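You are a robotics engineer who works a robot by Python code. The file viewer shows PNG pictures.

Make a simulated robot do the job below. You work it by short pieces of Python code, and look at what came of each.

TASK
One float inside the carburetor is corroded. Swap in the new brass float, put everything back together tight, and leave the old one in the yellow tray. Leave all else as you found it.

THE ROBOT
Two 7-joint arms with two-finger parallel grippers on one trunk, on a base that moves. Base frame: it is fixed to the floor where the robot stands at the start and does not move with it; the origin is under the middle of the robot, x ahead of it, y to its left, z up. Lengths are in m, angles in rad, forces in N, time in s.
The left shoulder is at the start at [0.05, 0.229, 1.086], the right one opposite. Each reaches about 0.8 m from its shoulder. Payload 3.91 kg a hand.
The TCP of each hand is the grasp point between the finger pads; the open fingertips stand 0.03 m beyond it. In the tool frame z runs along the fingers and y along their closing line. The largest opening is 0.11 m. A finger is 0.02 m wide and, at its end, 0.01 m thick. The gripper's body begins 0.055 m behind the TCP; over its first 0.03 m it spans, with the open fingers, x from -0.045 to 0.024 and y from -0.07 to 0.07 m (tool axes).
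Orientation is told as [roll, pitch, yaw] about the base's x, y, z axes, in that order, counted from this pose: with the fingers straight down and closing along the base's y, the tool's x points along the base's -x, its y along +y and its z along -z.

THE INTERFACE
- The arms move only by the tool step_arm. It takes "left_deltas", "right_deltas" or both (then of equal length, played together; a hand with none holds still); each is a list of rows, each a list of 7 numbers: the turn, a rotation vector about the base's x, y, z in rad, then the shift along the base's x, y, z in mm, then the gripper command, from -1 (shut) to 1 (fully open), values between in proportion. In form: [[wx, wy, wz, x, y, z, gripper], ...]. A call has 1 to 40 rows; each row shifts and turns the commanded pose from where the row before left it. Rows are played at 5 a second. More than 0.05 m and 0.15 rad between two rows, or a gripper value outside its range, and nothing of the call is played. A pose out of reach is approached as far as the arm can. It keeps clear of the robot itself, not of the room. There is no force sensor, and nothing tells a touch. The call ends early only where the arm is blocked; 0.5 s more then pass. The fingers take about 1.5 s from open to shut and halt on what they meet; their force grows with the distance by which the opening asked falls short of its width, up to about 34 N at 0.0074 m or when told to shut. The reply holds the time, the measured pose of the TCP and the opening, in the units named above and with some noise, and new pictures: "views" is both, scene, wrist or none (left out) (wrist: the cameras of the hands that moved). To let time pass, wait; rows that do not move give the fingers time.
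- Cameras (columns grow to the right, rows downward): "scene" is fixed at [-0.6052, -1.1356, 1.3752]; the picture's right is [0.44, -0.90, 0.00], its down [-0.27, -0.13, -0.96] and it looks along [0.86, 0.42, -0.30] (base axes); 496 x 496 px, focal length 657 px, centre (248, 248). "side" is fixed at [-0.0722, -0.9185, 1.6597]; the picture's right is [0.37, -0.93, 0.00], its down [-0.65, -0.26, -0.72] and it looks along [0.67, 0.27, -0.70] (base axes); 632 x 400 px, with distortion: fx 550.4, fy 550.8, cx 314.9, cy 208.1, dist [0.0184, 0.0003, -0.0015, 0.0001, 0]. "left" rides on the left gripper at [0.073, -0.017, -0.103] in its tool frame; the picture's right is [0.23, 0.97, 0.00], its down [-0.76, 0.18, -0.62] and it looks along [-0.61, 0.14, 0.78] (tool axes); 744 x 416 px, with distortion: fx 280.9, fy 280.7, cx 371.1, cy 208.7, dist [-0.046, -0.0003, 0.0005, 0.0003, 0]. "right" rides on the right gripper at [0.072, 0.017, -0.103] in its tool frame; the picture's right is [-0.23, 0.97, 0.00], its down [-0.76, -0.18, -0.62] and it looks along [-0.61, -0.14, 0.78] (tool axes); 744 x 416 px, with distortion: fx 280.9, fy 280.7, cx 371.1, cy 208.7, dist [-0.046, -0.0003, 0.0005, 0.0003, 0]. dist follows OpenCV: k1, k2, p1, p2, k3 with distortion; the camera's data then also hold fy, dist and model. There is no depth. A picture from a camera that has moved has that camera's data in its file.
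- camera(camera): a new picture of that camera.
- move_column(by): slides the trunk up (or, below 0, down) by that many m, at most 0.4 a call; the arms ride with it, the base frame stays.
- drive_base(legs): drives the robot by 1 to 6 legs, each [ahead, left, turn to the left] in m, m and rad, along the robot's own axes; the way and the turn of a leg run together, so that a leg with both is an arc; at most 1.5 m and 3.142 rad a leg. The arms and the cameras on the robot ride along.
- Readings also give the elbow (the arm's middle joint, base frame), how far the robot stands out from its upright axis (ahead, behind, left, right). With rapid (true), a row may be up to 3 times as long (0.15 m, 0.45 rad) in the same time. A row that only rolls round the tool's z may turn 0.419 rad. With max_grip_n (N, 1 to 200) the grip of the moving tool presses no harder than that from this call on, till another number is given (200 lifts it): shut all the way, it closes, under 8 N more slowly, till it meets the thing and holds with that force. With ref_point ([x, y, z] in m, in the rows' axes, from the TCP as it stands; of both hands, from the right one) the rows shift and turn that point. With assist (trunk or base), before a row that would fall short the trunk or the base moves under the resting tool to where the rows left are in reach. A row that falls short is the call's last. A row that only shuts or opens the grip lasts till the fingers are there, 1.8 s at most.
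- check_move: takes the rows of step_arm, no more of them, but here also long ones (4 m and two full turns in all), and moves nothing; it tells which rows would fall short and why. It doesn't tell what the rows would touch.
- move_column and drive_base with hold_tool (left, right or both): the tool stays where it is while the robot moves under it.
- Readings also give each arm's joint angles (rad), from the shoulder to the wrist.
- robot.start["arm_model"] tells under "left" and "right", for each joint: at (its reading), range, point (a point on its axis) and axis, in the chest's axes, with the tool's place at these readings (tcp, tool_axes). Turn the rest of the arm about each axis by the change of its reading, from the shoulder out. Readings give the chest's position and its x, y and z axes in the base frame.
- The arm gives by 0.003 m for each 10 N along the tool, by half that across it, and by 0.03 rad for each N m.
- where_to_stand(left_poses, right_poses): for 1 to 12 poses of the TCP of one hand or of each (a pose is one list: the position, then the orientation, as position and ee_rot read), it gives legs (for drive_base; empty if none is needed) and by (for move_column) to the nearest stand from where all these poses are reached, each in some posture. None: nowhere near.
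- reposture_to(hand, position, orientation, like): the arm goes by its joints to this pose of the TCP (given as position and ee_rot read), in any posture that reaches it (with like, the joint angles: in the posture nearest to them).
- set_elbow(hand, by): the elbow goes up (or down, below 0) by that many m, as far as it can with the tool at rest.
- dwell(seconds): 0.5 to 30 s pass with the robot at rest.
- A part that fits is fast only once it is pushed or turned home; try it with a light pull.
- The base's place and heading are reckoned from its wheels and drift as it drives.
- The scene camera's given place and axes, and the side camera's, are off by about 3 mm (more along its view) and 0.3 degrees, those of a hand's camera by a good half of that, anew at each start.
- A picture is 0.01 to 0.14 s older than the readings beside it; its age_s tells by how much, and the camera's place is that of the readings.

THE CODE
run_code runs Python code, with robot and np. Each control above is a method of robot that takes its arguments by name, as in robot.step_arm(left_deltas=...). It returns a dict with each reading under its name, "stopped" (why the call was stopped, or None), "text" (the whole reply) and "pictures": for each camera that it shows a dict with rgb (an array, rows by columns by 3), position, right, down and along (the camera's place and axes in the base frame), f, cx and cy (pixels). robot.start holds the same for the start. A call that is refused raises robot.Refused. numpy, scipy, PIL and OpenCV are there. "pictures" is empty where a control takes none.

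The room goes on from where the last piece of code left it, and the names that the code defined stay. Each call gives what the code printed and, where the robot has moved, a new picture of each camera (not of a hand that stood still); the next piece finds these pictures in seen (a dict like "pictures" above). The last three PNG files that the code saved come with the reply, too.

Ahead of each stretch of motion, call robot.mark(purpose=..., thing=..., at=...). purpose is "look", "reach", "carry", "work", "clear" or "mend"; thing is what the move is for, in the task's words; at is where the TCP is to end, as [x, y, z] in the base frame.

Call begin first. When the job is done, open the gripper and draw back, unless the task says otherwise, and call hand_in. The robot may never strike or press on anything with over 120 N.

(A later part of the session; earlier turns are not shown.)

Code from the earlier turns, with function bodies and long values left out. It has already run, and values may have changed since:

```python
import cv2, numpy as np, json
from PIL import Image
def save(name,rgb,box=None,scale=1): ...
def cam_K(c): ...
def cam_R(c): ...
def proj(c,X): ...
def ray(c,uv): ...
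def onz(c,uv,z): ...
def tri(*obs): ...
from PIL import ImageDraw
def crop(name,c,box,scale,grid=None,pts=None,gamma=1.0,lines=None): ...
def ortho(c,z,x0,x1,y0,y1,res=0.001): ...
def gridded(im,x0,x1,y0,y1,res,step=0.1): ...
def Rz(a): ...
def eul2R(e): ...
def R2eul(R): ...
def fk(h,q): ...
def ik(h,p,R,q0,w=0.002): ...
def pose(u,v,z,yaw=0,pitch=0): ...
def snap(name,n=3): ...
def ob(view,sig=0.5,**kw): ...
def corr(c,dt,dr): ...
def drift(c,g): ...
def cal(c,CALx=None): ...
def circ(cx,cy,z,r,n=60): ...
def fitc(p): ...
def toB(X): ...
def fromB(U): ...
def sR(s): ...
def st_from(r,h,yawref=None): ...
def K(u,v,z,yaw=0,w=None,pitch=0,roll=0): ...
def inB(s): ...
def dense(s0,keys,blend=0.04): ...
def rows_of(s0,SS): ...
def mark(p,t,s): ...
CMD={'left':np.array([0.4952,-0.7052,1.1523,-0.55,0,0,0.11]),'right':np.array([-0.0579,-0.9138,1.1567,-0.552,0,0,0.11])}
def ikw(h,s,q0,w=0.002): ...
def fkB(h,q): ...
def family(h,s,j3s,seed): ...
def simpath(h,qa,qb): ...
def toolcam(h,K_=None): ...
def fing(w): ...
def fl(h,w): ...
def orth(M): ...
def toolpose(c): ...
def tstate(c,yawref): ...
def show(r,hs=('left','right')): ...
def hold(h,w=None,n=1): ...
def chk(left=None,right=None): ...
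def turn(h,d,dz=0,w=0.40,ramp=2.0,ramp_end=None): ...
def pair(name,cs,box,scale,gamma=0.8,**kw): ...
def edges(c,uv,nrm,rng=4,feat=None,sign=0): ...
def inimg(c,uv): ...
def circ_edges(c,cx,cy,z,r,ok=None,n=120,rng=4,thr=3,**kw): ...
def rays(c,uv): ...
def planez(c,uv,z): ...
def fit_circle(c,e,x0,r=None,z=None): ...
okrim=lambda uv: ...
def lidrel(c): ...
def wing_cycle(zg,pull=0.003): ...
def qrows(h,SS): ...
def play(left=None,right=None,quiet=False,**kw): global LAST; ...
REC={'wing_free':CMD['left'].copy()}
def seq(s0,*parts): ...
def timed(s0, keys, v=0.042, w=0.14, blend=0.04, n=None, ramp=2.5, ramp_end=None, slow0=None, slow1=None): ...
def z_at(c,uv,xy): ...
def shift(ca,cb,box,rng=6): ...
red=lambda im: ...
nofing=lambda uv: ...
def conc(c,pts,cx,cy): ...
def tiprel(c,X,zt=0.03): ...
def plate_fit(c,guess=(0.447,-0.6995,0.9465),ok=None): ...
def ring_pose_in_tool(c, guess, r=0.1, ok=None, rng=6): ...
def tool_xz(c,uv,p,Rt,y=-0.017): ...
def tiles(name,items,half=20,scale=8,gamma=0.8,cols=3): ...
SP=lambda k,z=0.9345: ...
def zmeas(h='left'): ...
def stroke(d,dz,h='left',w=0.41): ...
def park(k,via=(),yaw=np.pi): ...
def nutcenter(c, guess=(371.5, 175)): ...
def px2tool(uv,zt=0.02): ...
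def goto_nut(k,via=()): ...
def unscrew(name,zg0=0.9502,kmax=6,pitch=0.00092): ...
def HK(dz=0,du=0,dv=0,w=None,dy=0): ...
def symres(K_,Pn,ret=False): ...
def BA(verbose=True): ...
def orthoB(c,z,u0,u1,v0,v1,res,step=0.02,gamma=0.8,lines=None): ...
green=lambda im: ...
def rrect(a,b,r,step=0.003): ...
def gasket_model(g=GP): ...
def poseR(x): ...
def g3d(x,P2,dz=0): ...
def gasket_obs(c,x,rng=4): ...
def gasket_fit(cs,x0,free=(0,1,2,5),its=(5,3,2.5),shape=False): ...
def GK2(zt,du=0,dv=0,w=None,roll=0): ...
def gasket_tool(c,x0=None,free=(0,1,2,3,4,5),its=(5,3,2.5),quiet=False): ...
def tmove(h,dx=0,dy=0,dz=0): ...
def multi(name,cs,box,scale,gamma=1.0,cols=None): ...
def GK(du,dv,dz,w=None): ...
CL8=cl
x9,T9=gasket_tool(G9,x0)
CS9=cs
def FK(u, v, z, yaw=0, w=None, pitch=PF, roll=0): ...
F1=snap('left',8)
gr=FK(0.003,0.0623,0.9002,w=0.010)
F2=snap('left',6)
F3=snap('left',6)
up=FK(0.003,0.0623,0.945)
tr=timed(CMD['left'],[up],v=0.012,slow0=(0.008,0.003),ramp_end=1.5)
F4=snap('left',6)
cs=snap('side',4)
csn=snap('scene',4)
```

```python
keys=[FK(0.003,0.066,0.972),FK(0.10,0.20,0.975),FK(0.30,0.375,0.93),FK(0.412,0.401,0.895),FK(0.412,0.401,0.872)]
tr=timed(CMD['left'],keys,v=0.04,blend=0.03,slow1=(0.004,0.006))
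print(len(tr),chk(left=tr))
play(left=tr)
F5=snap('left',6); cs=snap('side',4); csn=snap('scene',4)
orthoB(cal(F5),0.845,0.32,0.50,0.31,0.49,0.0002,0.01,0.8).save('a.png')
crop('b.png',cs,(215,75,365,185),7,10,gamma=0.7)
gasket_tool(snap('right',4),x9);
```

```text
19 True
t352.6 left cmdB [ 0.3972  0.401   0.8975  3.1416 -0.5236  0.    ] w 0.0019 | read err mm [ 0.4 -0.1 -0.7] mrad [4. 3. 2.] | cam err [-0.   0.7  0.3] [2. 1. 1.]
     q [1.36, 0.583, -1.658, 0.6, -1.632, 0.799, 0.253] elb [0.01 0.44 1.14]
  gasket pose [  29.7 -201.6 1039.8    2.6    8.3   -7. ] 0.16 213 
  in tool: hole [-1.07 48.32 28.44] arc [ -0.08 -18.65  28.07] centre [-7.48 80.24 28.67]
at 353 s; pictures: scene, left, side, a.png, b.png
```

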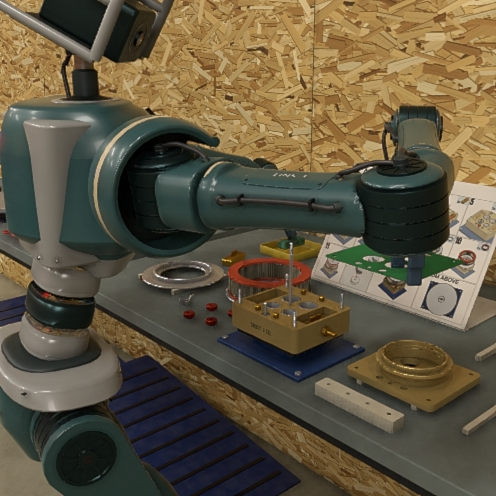

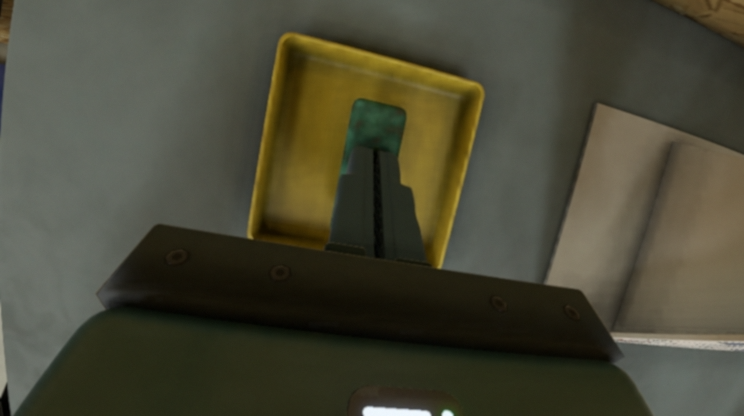

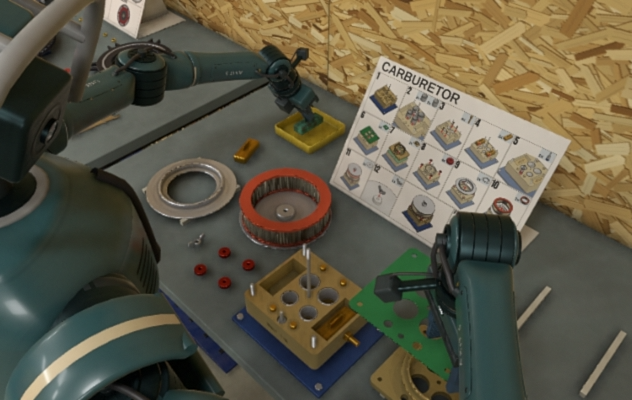

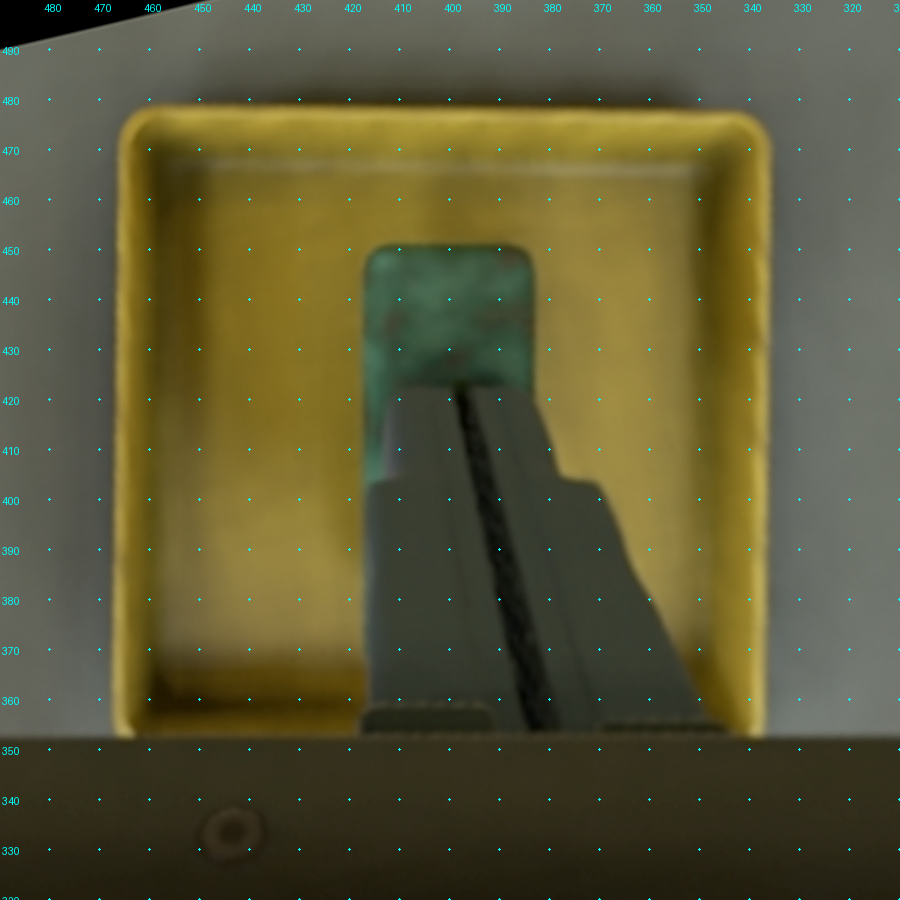

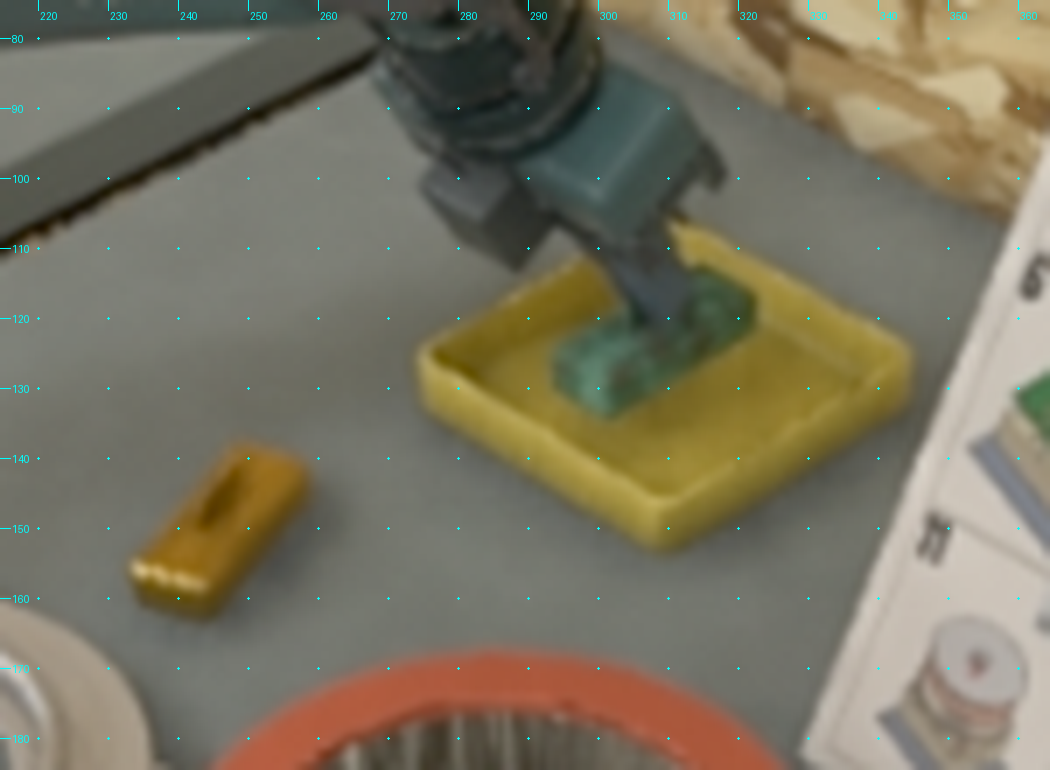

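```python
tr=timed(CMD['left'],[FK(0.412,0.401,0.8492)],v=0.007,slow1=(0.005,0.0025))
play(left=tr)
F6=snap('left',6)
print(shift(F5,F6,(345,92,412,140)))
mark('clear','corroded float',FK(0.40,0.403,0.885))
play(left=hold('left',0.014,2))
F7=snap('left',6); cs=snap('side',8); csn=snap('scene',8)
print(shift(F6,F7,(345,92,412,140)))
multi('a.png',[F5,F6,F7],(320,70,440,220),4,0.6)
orthoB(cal(cs),0.8395,0.18,0.31,0.38,0.51,0.00015,0.01,0.8).save('b.png')
orthoB(cal(csn),0.8395,0.18,0.31,0.38,0.51,0.00015,0.01,0.8).save('c.png')
```

```text
t354.1 left cmdB [ 0.3972  0.401   0.8747  3.1416 -0.5236  0.    ] w 0.0019 | read err mm [-0.8  0.   2. ] mrad [ 4. -2.  4.] | cam err [-1.4  0.3  3.5] [ 4. -2.  4.]
     q [1.318, 0.545, -1.639, 0.524, -1.609, 0.766, 0.206] elb [0.01 0.43 1.12]
(array([ 0.34, -0.83]), 0.71)
t354.9 left cmdB [ 0.3972  0.401   0.8747  3.1416 -0.5236  0.    ] w 0.0139 | read err mm [0.2 1.2 0.4] mrad [ 5. -4.  4.] | cam err [-0.6 -0.2  0.6] [ 5. -3.  3.]
     q [1.312, 0.541, -1.639, 0.518, -1.609, 0.759, 0.206] elb [0.02 0.42 1.12]
(array([-1.36, -3.07]), 0.89)
at 355 s; pictures: scene, left, side, a.png, b.png, c.png
```

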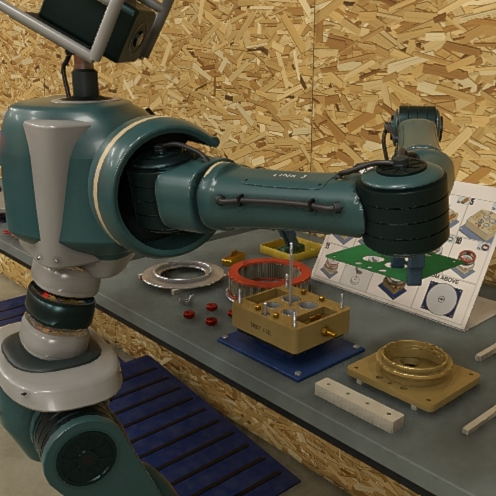

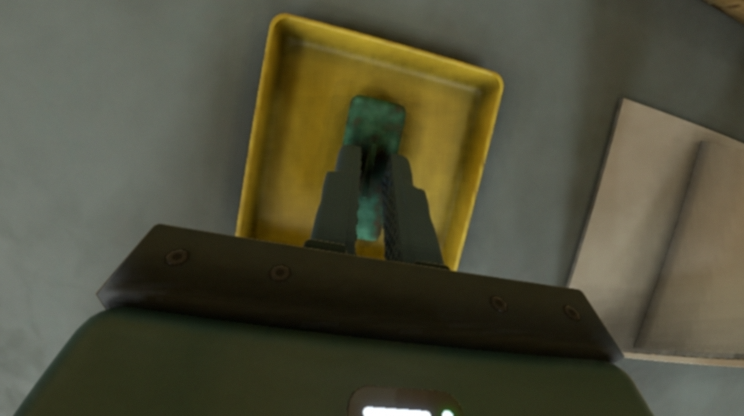

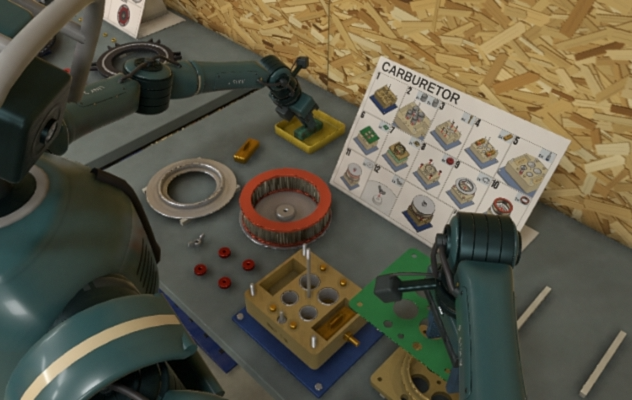

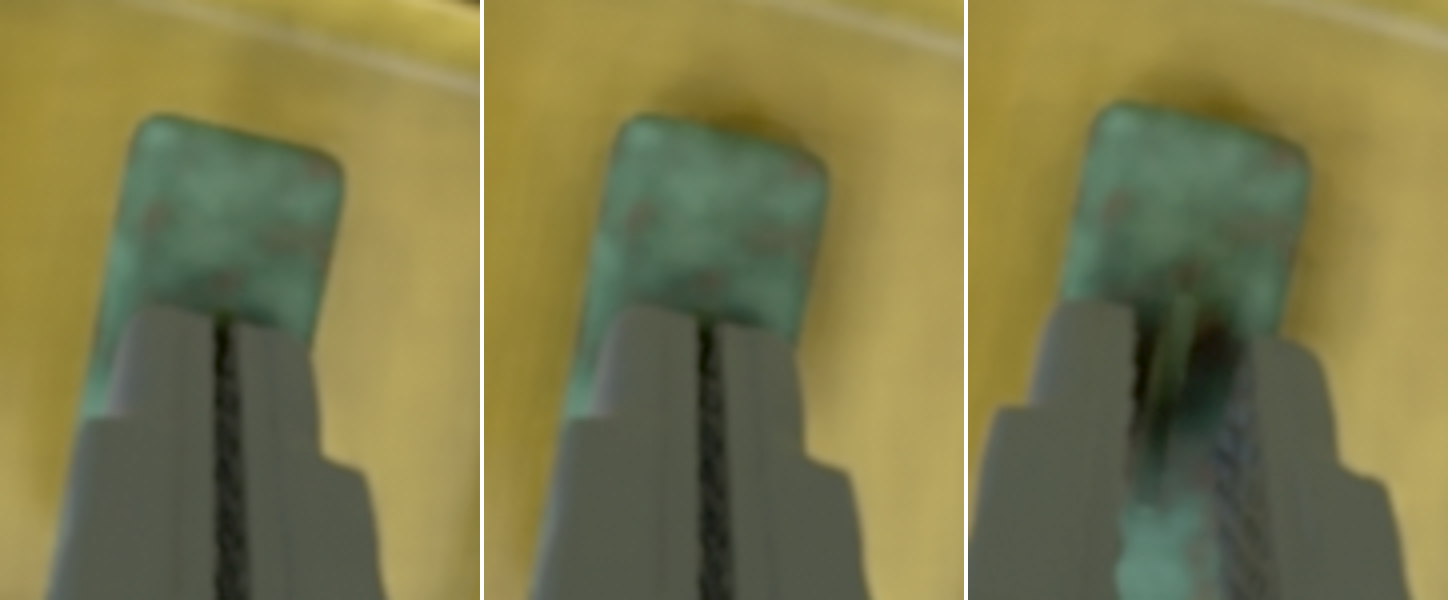

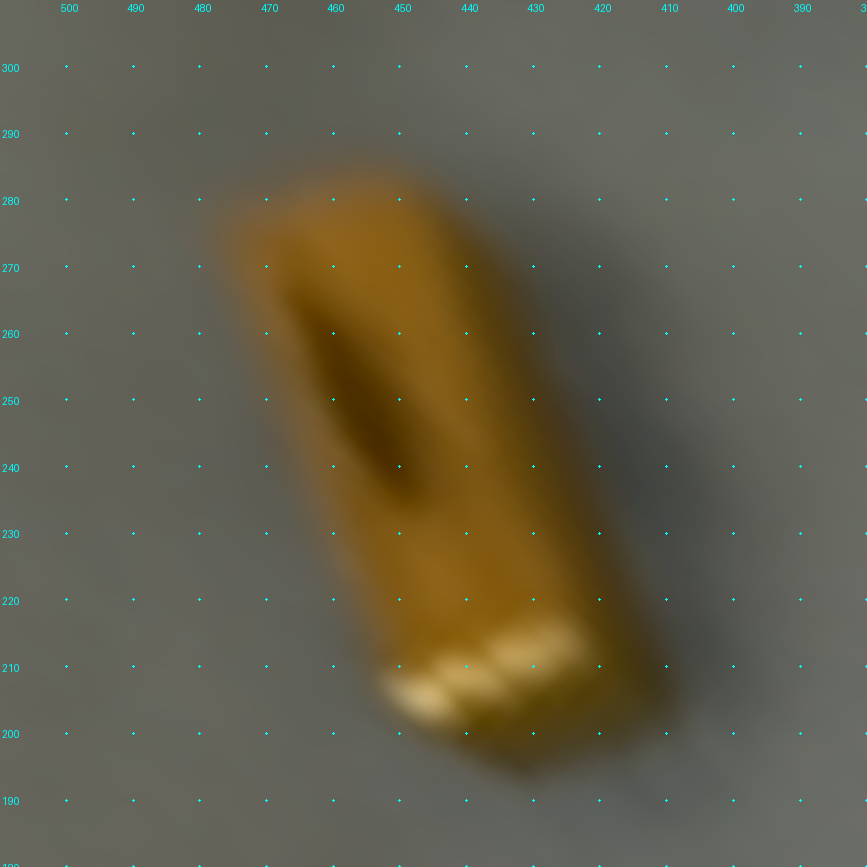

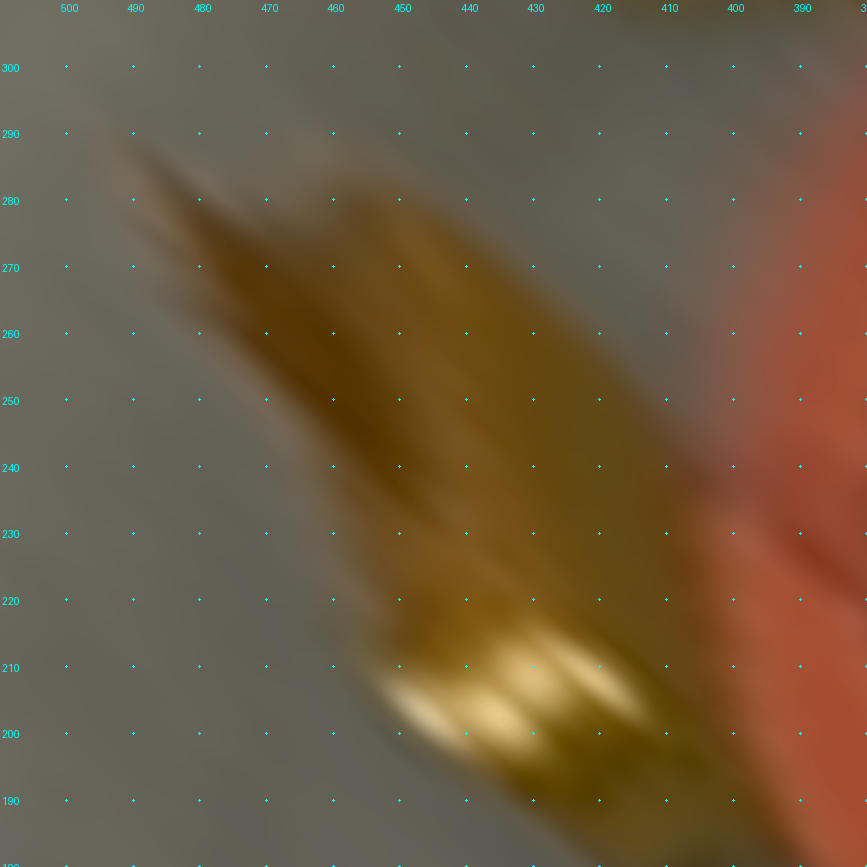

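```python
NY=np.radians(20.5); NC=np.array([0.244,0.4495])
def NK(d,z,w=None,c=None,y=None):
    c=NC if c is None else c; y=NY if y is None else y
    return FK(c[0]+d*np.cos(y),c[1]+d*np.sin(y),z,y,w)
keys=[FK(0.408,0.401,0.882,w=0.014),NK(0.03,0.89,0.012),NK(0.002,0.874,0.012)]
tr=timed(CMD['left'],keys,v=0.03,w=0.1,blend=0.02,slow0=(0.006,0.006),slow1=(0.003,0.006))
print(len(tr),chk(left=tr))
mark('reach','new brass float',NK(0.004,0.848))
play(left=tr)
F8=snap('left',8); cs=snap('side',6)
orthoB(cal(F8),0.851,0.18,0.31,0.38,0.51,0.00013,0.005,0.8).save('a.png')
crop('b.png',cs,(215,75,365,185),7,10,gamma=0.7)
print(toB(cal(F8)['position']))
```

```text
11 True
t357.7 left cmdB [ 0.2321  0.445   0.8995  3.4994 -0.5236  0.    ] w 0.0123 | read err mm [-0.2  0.3  0.3] mrad [ 5. -5.  4.] | cam err [-1.2  0.3  0.1] [ 7. -5.  4.]
     q [1.422, 1.154, -1.801, 1.653, -2.211, 1.002, 1.306] elb [-0.09  0.57  1.17]
[0.2354 0.4654 1.0245]
at 358 s; pictures: scene, left, side, a.png, b.png
```

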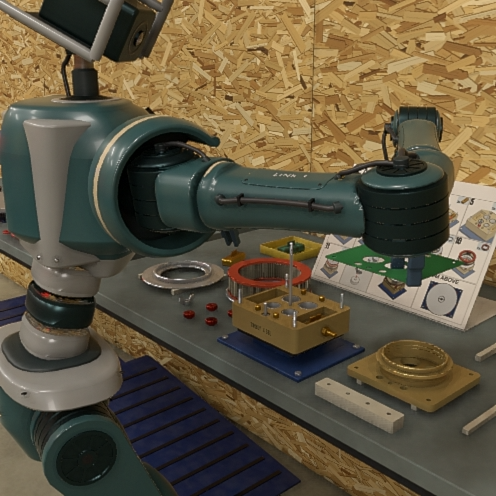

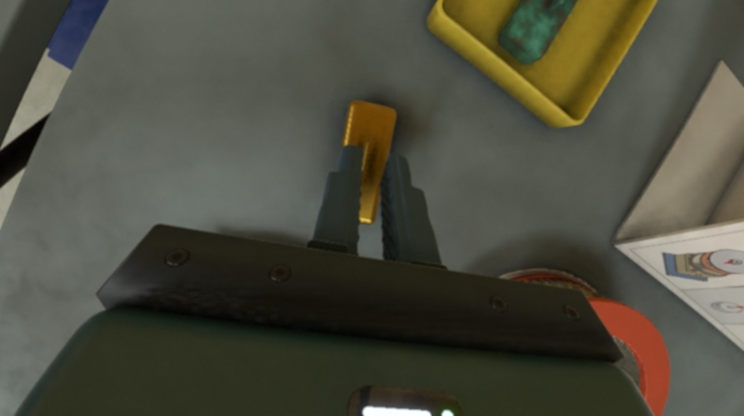

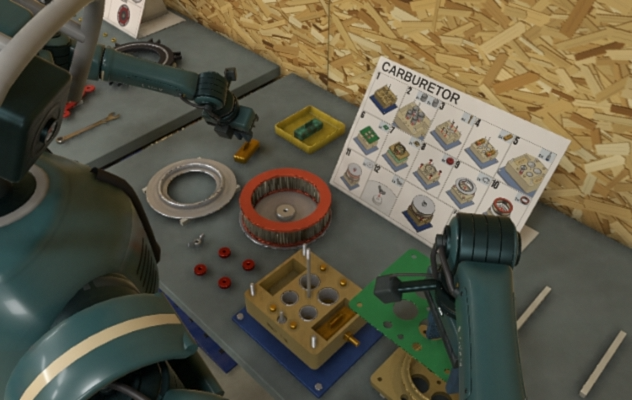

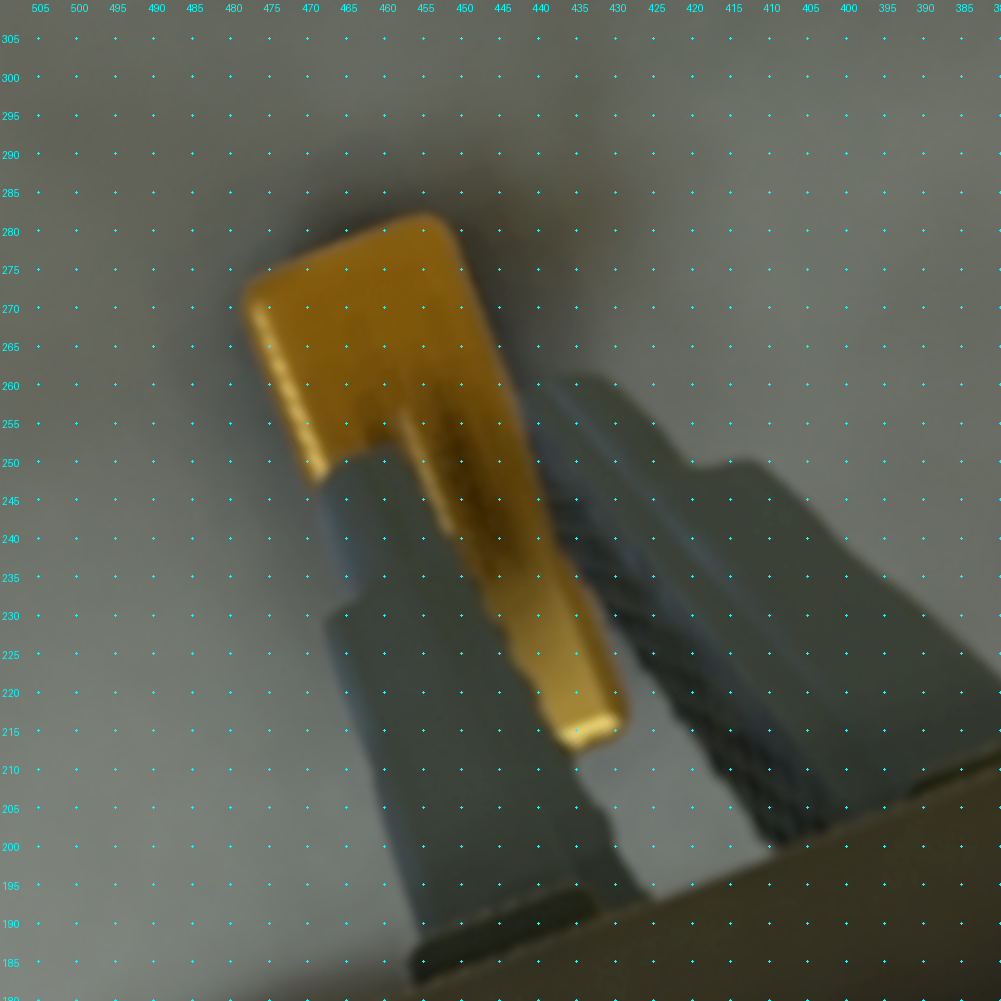

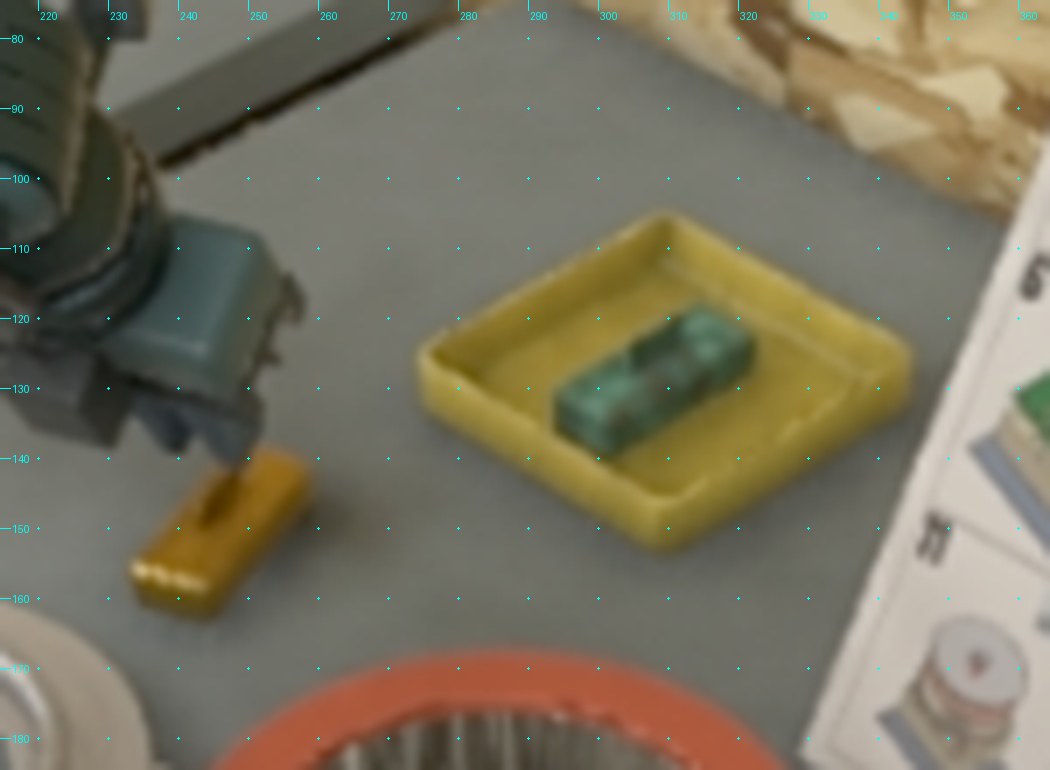

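```python
def orthoR(c,cen,yaw,z,ha,hb,res,step=0.005,gamma=0.7,raw=False):
    a=np.arange(ha,-ha,-res); b=np.arange(hb,-hb,-res); A,B=np.meshgrid(a,b,indexing='ij')
    U=cen[0]+A*np.cos(yaw)-B*np.sin(yaw); V=cen[1]+A*np.sin(yaw)+B*np.cos(yaw)
    uv=proj(c,fromB(np.c_[U.ravel(),V.ravel(),np.full(U.size,z)])).reshape(U.shape+(2,)).astype(np.float32)
    im=cv2.remap(c['rgb'],uv[...,0],uv[...,1],cv2.INTER_CUBIC)
    if raw: return im,a,b
    im=Image.fromarray((255*(im/255.)**gamma).astype(np.uint8)); d=ImageDraw.Draw(im)
    for u in np.arange(-np.floor(ha/step)*step,ha,step):
        r=(ha-u)/res; d.text((2,r-5),'%d'%round(u*1000),fill=(0,255,255))
        for v in np.arange(-np.floor(hb/step)*step,hb,step):
            cc=(hb-v)/res; d.point([(cc,r),(cc+1,r),(cc-1,r),(cc,r+1),(cc,r-1)],fill=(0,255,255))
    for v in np.arange(-np.floor(hb/step)*step,hb,step): d.text(((hb-v)/res-6,2),'%d'%round(v*1000),fill=(0,255,255))
    return im
def hcat(name,ims):
    W=Image.new('RGB',(sum(i.width+4 for i in ims),max(i.height for i in ims)),'white'); x=0
    for i in ims: W.paste(i,(x,0)); x+=i.width+4
    W.save(name)
hcat('a.png',[orthoR(cal(F1),(-0.0013,0.062),0,0.894,0.047,0.024,0.0001,gamma=0.5),orthoR(cal(F8),NC,NY,0.8415,0.047,0.024,0.0001),orthoR(cal(F7),(0.4085,0.4015),0,0.8455,0.047,0.024,0.0001,gamma=0.5)])
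```

```text
at 358 s; pictures: a.png
```

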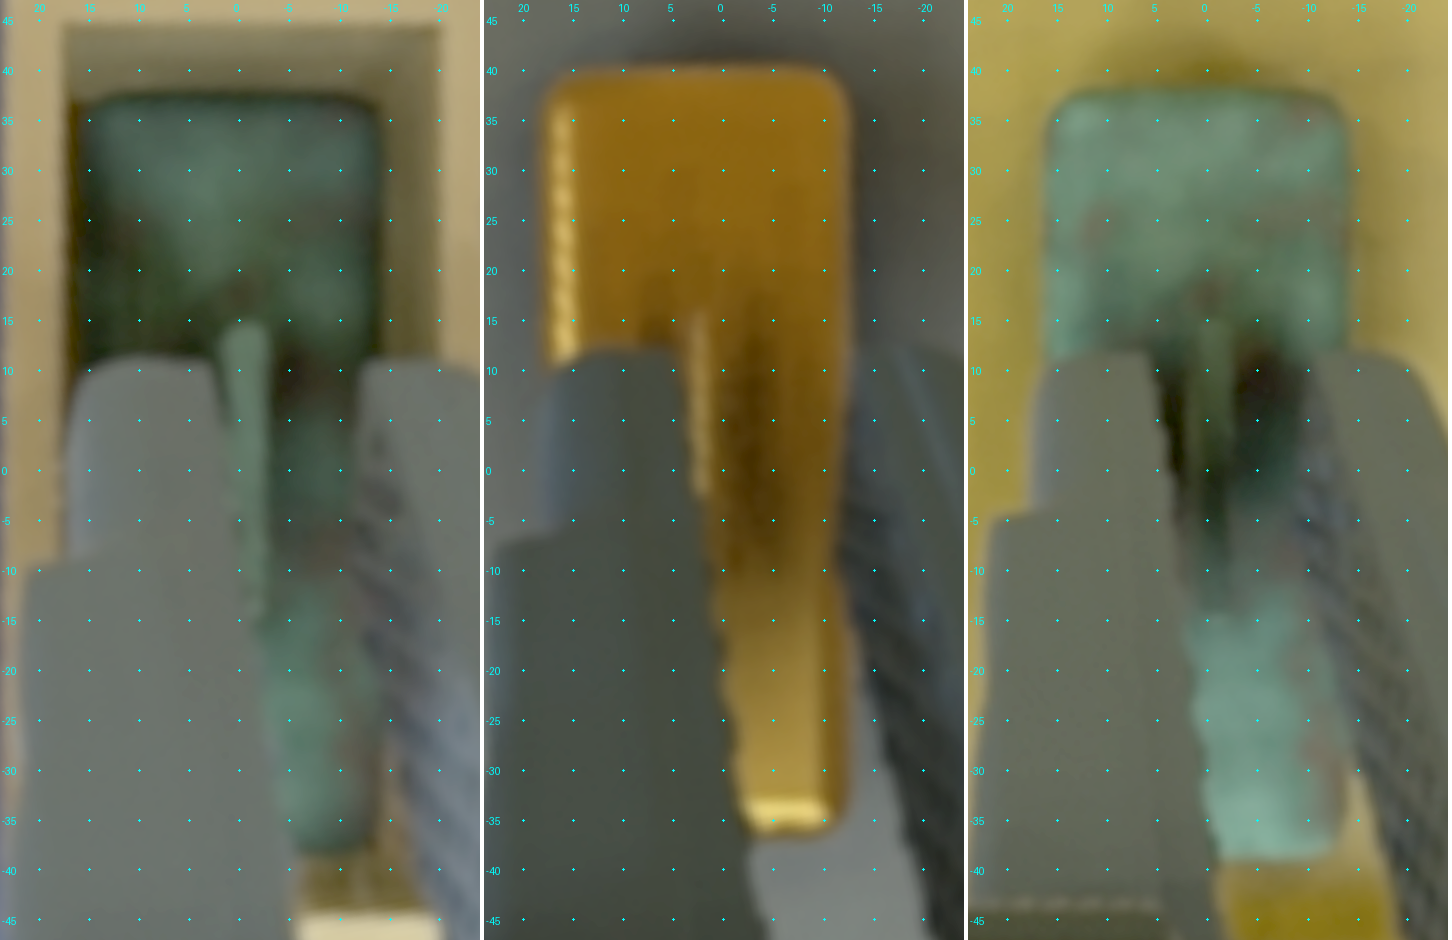

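```python
NC2=NC+0.0021*np.array([np.cos(NY),np.sin(NY)])+0.0019*np.array([-np.sin(NY),np.cos(NY)])
tr=timed(CMD['left'],[NK(0.0043,0.862,0.012,NC2),NK(0.0043,0.8472,0.012,NC2)],v=0.009,blend=0.004,slow1=(0.005,0.003))
print(len(tr))
play(left=tr)
F9=snap('left',6)
play(left=hold('left',0.0),max_grip_n=20)
F10=snap('left',6)
multi('a.png',[F2,F9,F3,F10],(325,80,425,250),3.5,0.6)
```

```text
7
t359.5 left cmdB [ 0.2355  0.4484  0.8727  3.4994 -0.5236  0.    ] w 0.0123 | read err mm [-0.1  0.4 -0.7] mrad [ 7. -4.  3.] | cam err [ 1.1 -0.5  0.1] [ 8. -5.  3.]
     q [1.37, 1.114, -1.831, 1.58, -2.243, 0.925, 1.337] elb [-0.07  0.57  1.16]
t360.5 left cmdB [ 0.2355  0.4484  0.8727  3.4994 -0.5236  0.    ] w 0.0019 | read err mm [-0.2  0.5 -0.8] mrad [ 6. -5.  2.] | cam err [ 0.9 -0.5 -0. ] [ 8. -5.  3.]
     q [1.37, 1.114, -1.831, 1.58, -2.244, 0.925, 1.337] elb [-0.07  0.57  1.16]
at 361 s; pictures: scene, left, side, a.png
```

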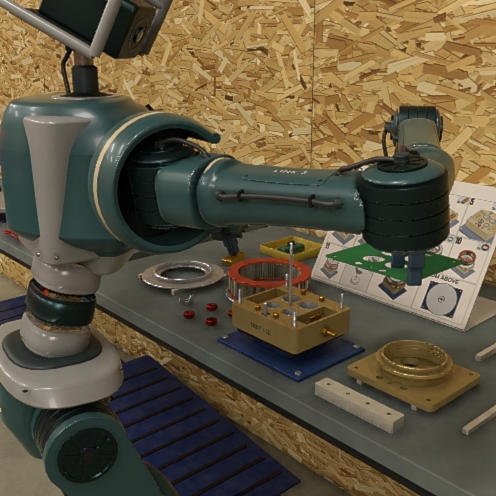

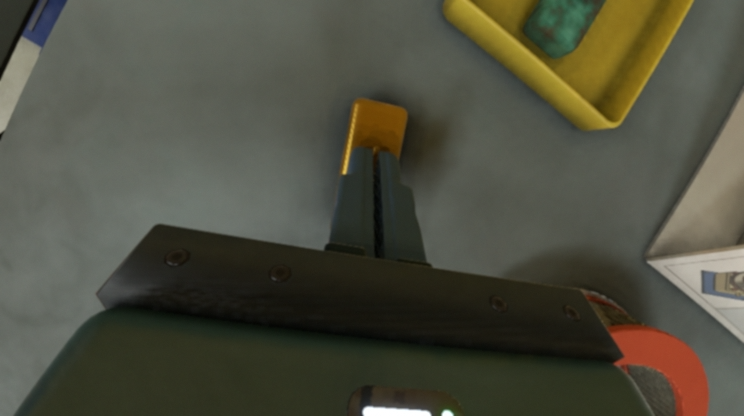

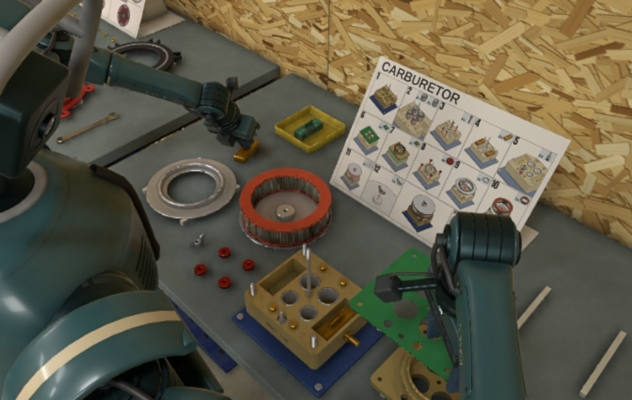

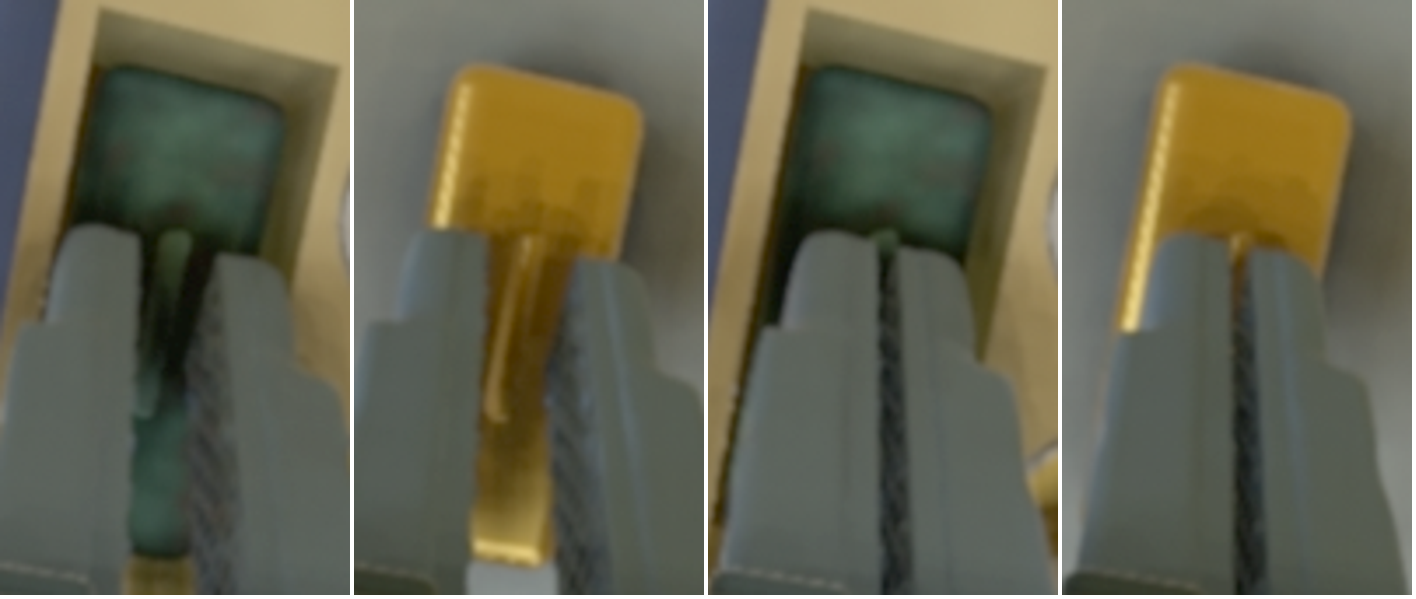

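```python
cs=snap('side',6); crop('b.png',cs,(230,235,400,375),7,10,gamma=0.6)
keys=[NK(0.0043,0.895,None,NC2),FK(0.205,0.385,0.95,0.25),FK(0.08,0.185,0.978,0.03),FK(0.003,0.070,0.974),FK(0.003,0.0623,0.945)]
tr=timed(CMD['left'],keys,v=0.04,w=0.1,blend=0.02,slow0=(0.004,0.005),slow1=(0.004,0.006))
print(len(tr),chk(left=tr))
mark('carry','new brass float',REC['float_home'])
play(left=tr)
F11=snap('left',6)
multi('a.png',[F4,F11],(300,50,460,260),4,0.6)
print(shift(F4,F11,(410,60,520,190)),shift(F10,F11,(350,95,410,140)))
csn=snap('scene',4); crop('c.png',csn,(215,235,335,335),8,10,gamma=0.7)
```

```text
19 True
t364.6 left cmdB [-0.0118  0.0623  0.9705  3.1416 -0.5236  0.    ] w 0.002 | read err mm [-0.4 -0.8 -1.8] mrad [7. 4. 4.] | cam err [ 0.8  0.2 -0.8] [9. 4. 5.]
     q [1.538, 0.211, -1.773, 2.173, -2.15, 1.705, 2.155] elb [0.04 0.32 1.18]
(array([-0.9 , -0.87]), 0.98) (array([-0.84, -0.29]), 0.7)
at 365 s; pictures: scene, left, side, b.png, a.png, c.png
```

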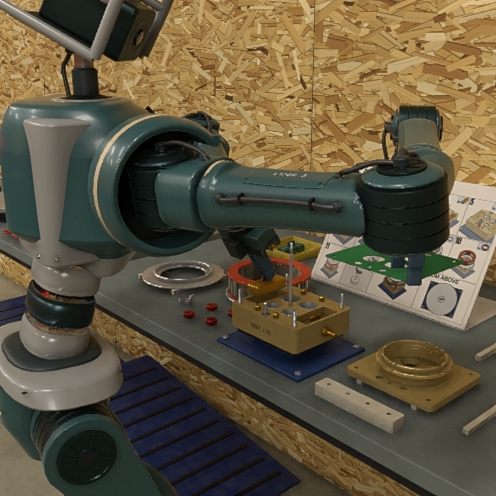

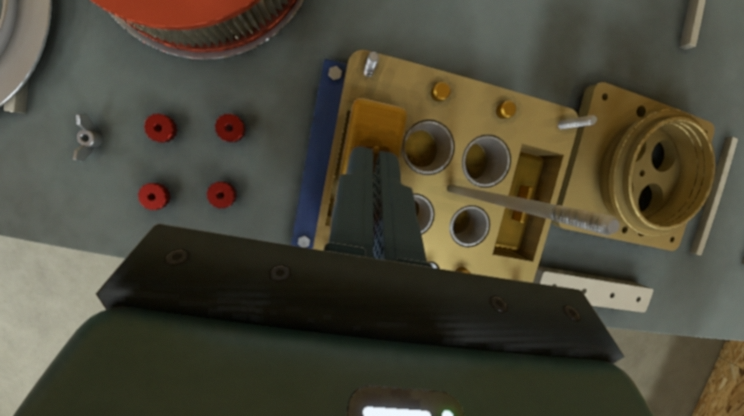

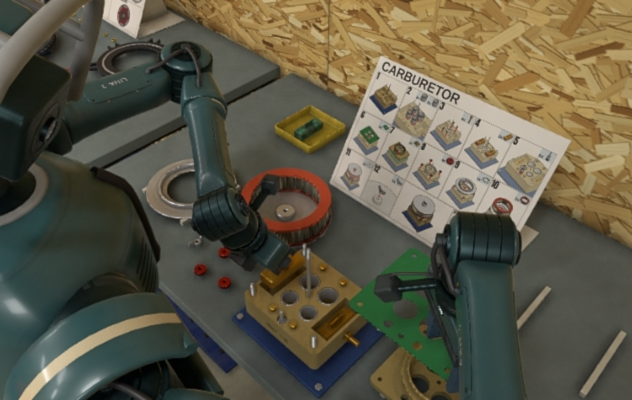

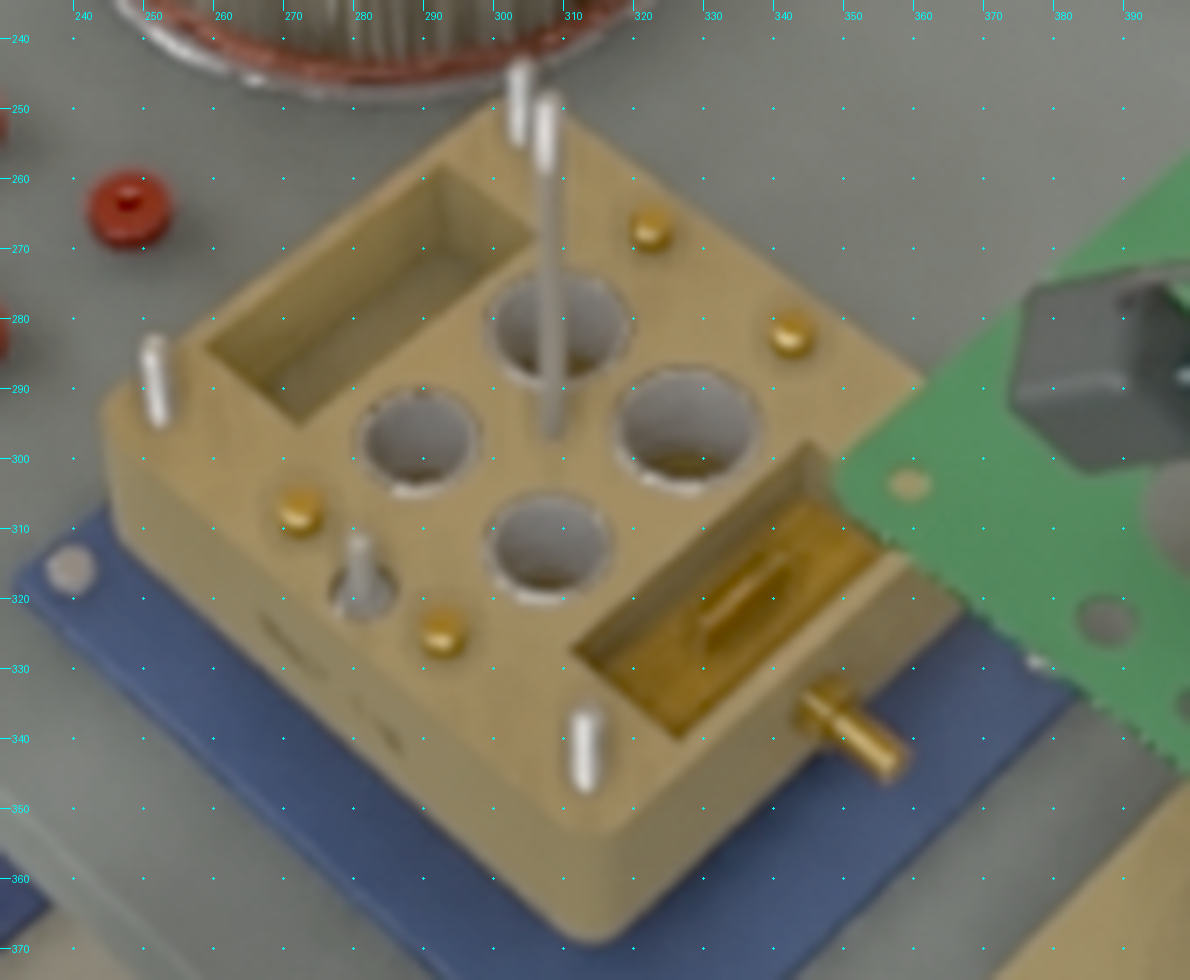

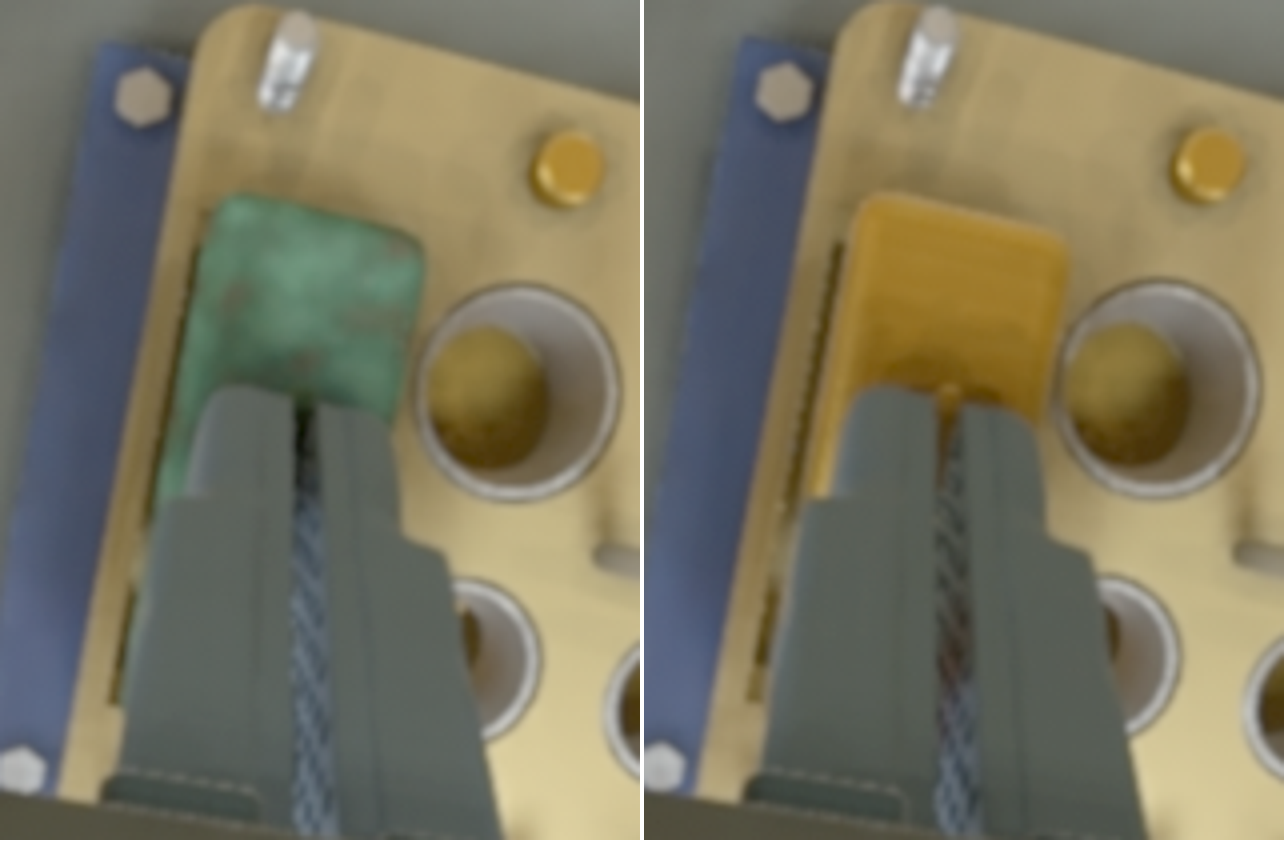

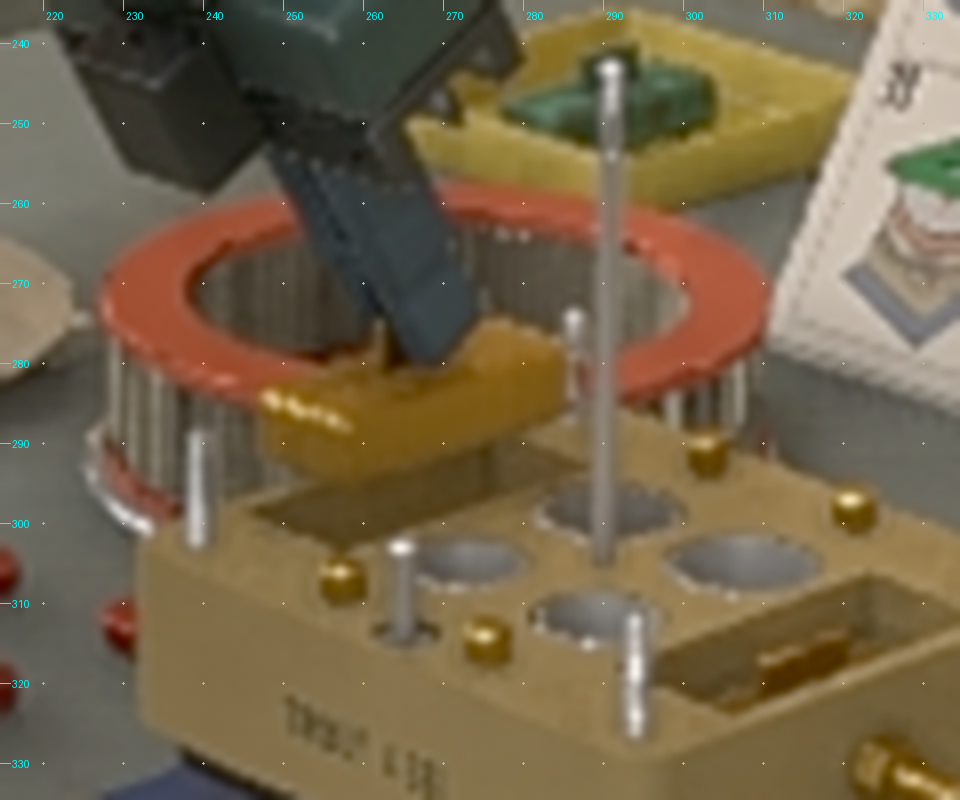

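```python
tr=timed(CMD['left'],[FK(0.0033,0.0627,0.93),FK(0.0033,0.0627,0.8992)],v=0.008,blend=0.004,slow1=(0.005,0.0025))
print(len(tr))
play(left=tr)
F12=snap('left',6)
print(shift(F3,F12,(420,50,530,200)),shift(F11,F12,(350,95,410,140)))
multi('a.png',[F3,F12],(300,50,460,260),4,0.6)
```

```text
9
t366.8 left cmdB [-0.0115  0.0627  0.9247  3.1416 -0.5236  0.    ] w 0.002 | read err mm [ 0.6 -0.4 -1. ] mrad [7. 4. 4.] | cam err [-0.2  0.2 -0.7] [6. 4. 3.]
     q [1.466, 0.199, -1.885, 2.128, -2.271, 1.639, 2.185] elb [0.04 0.32 1.16]
(array([ 2.04, -0.2 ]), 0.94) (array([5.05, 6.  ]), 0.38)
at 367 s; pictures: scene, left, side, a.png
```

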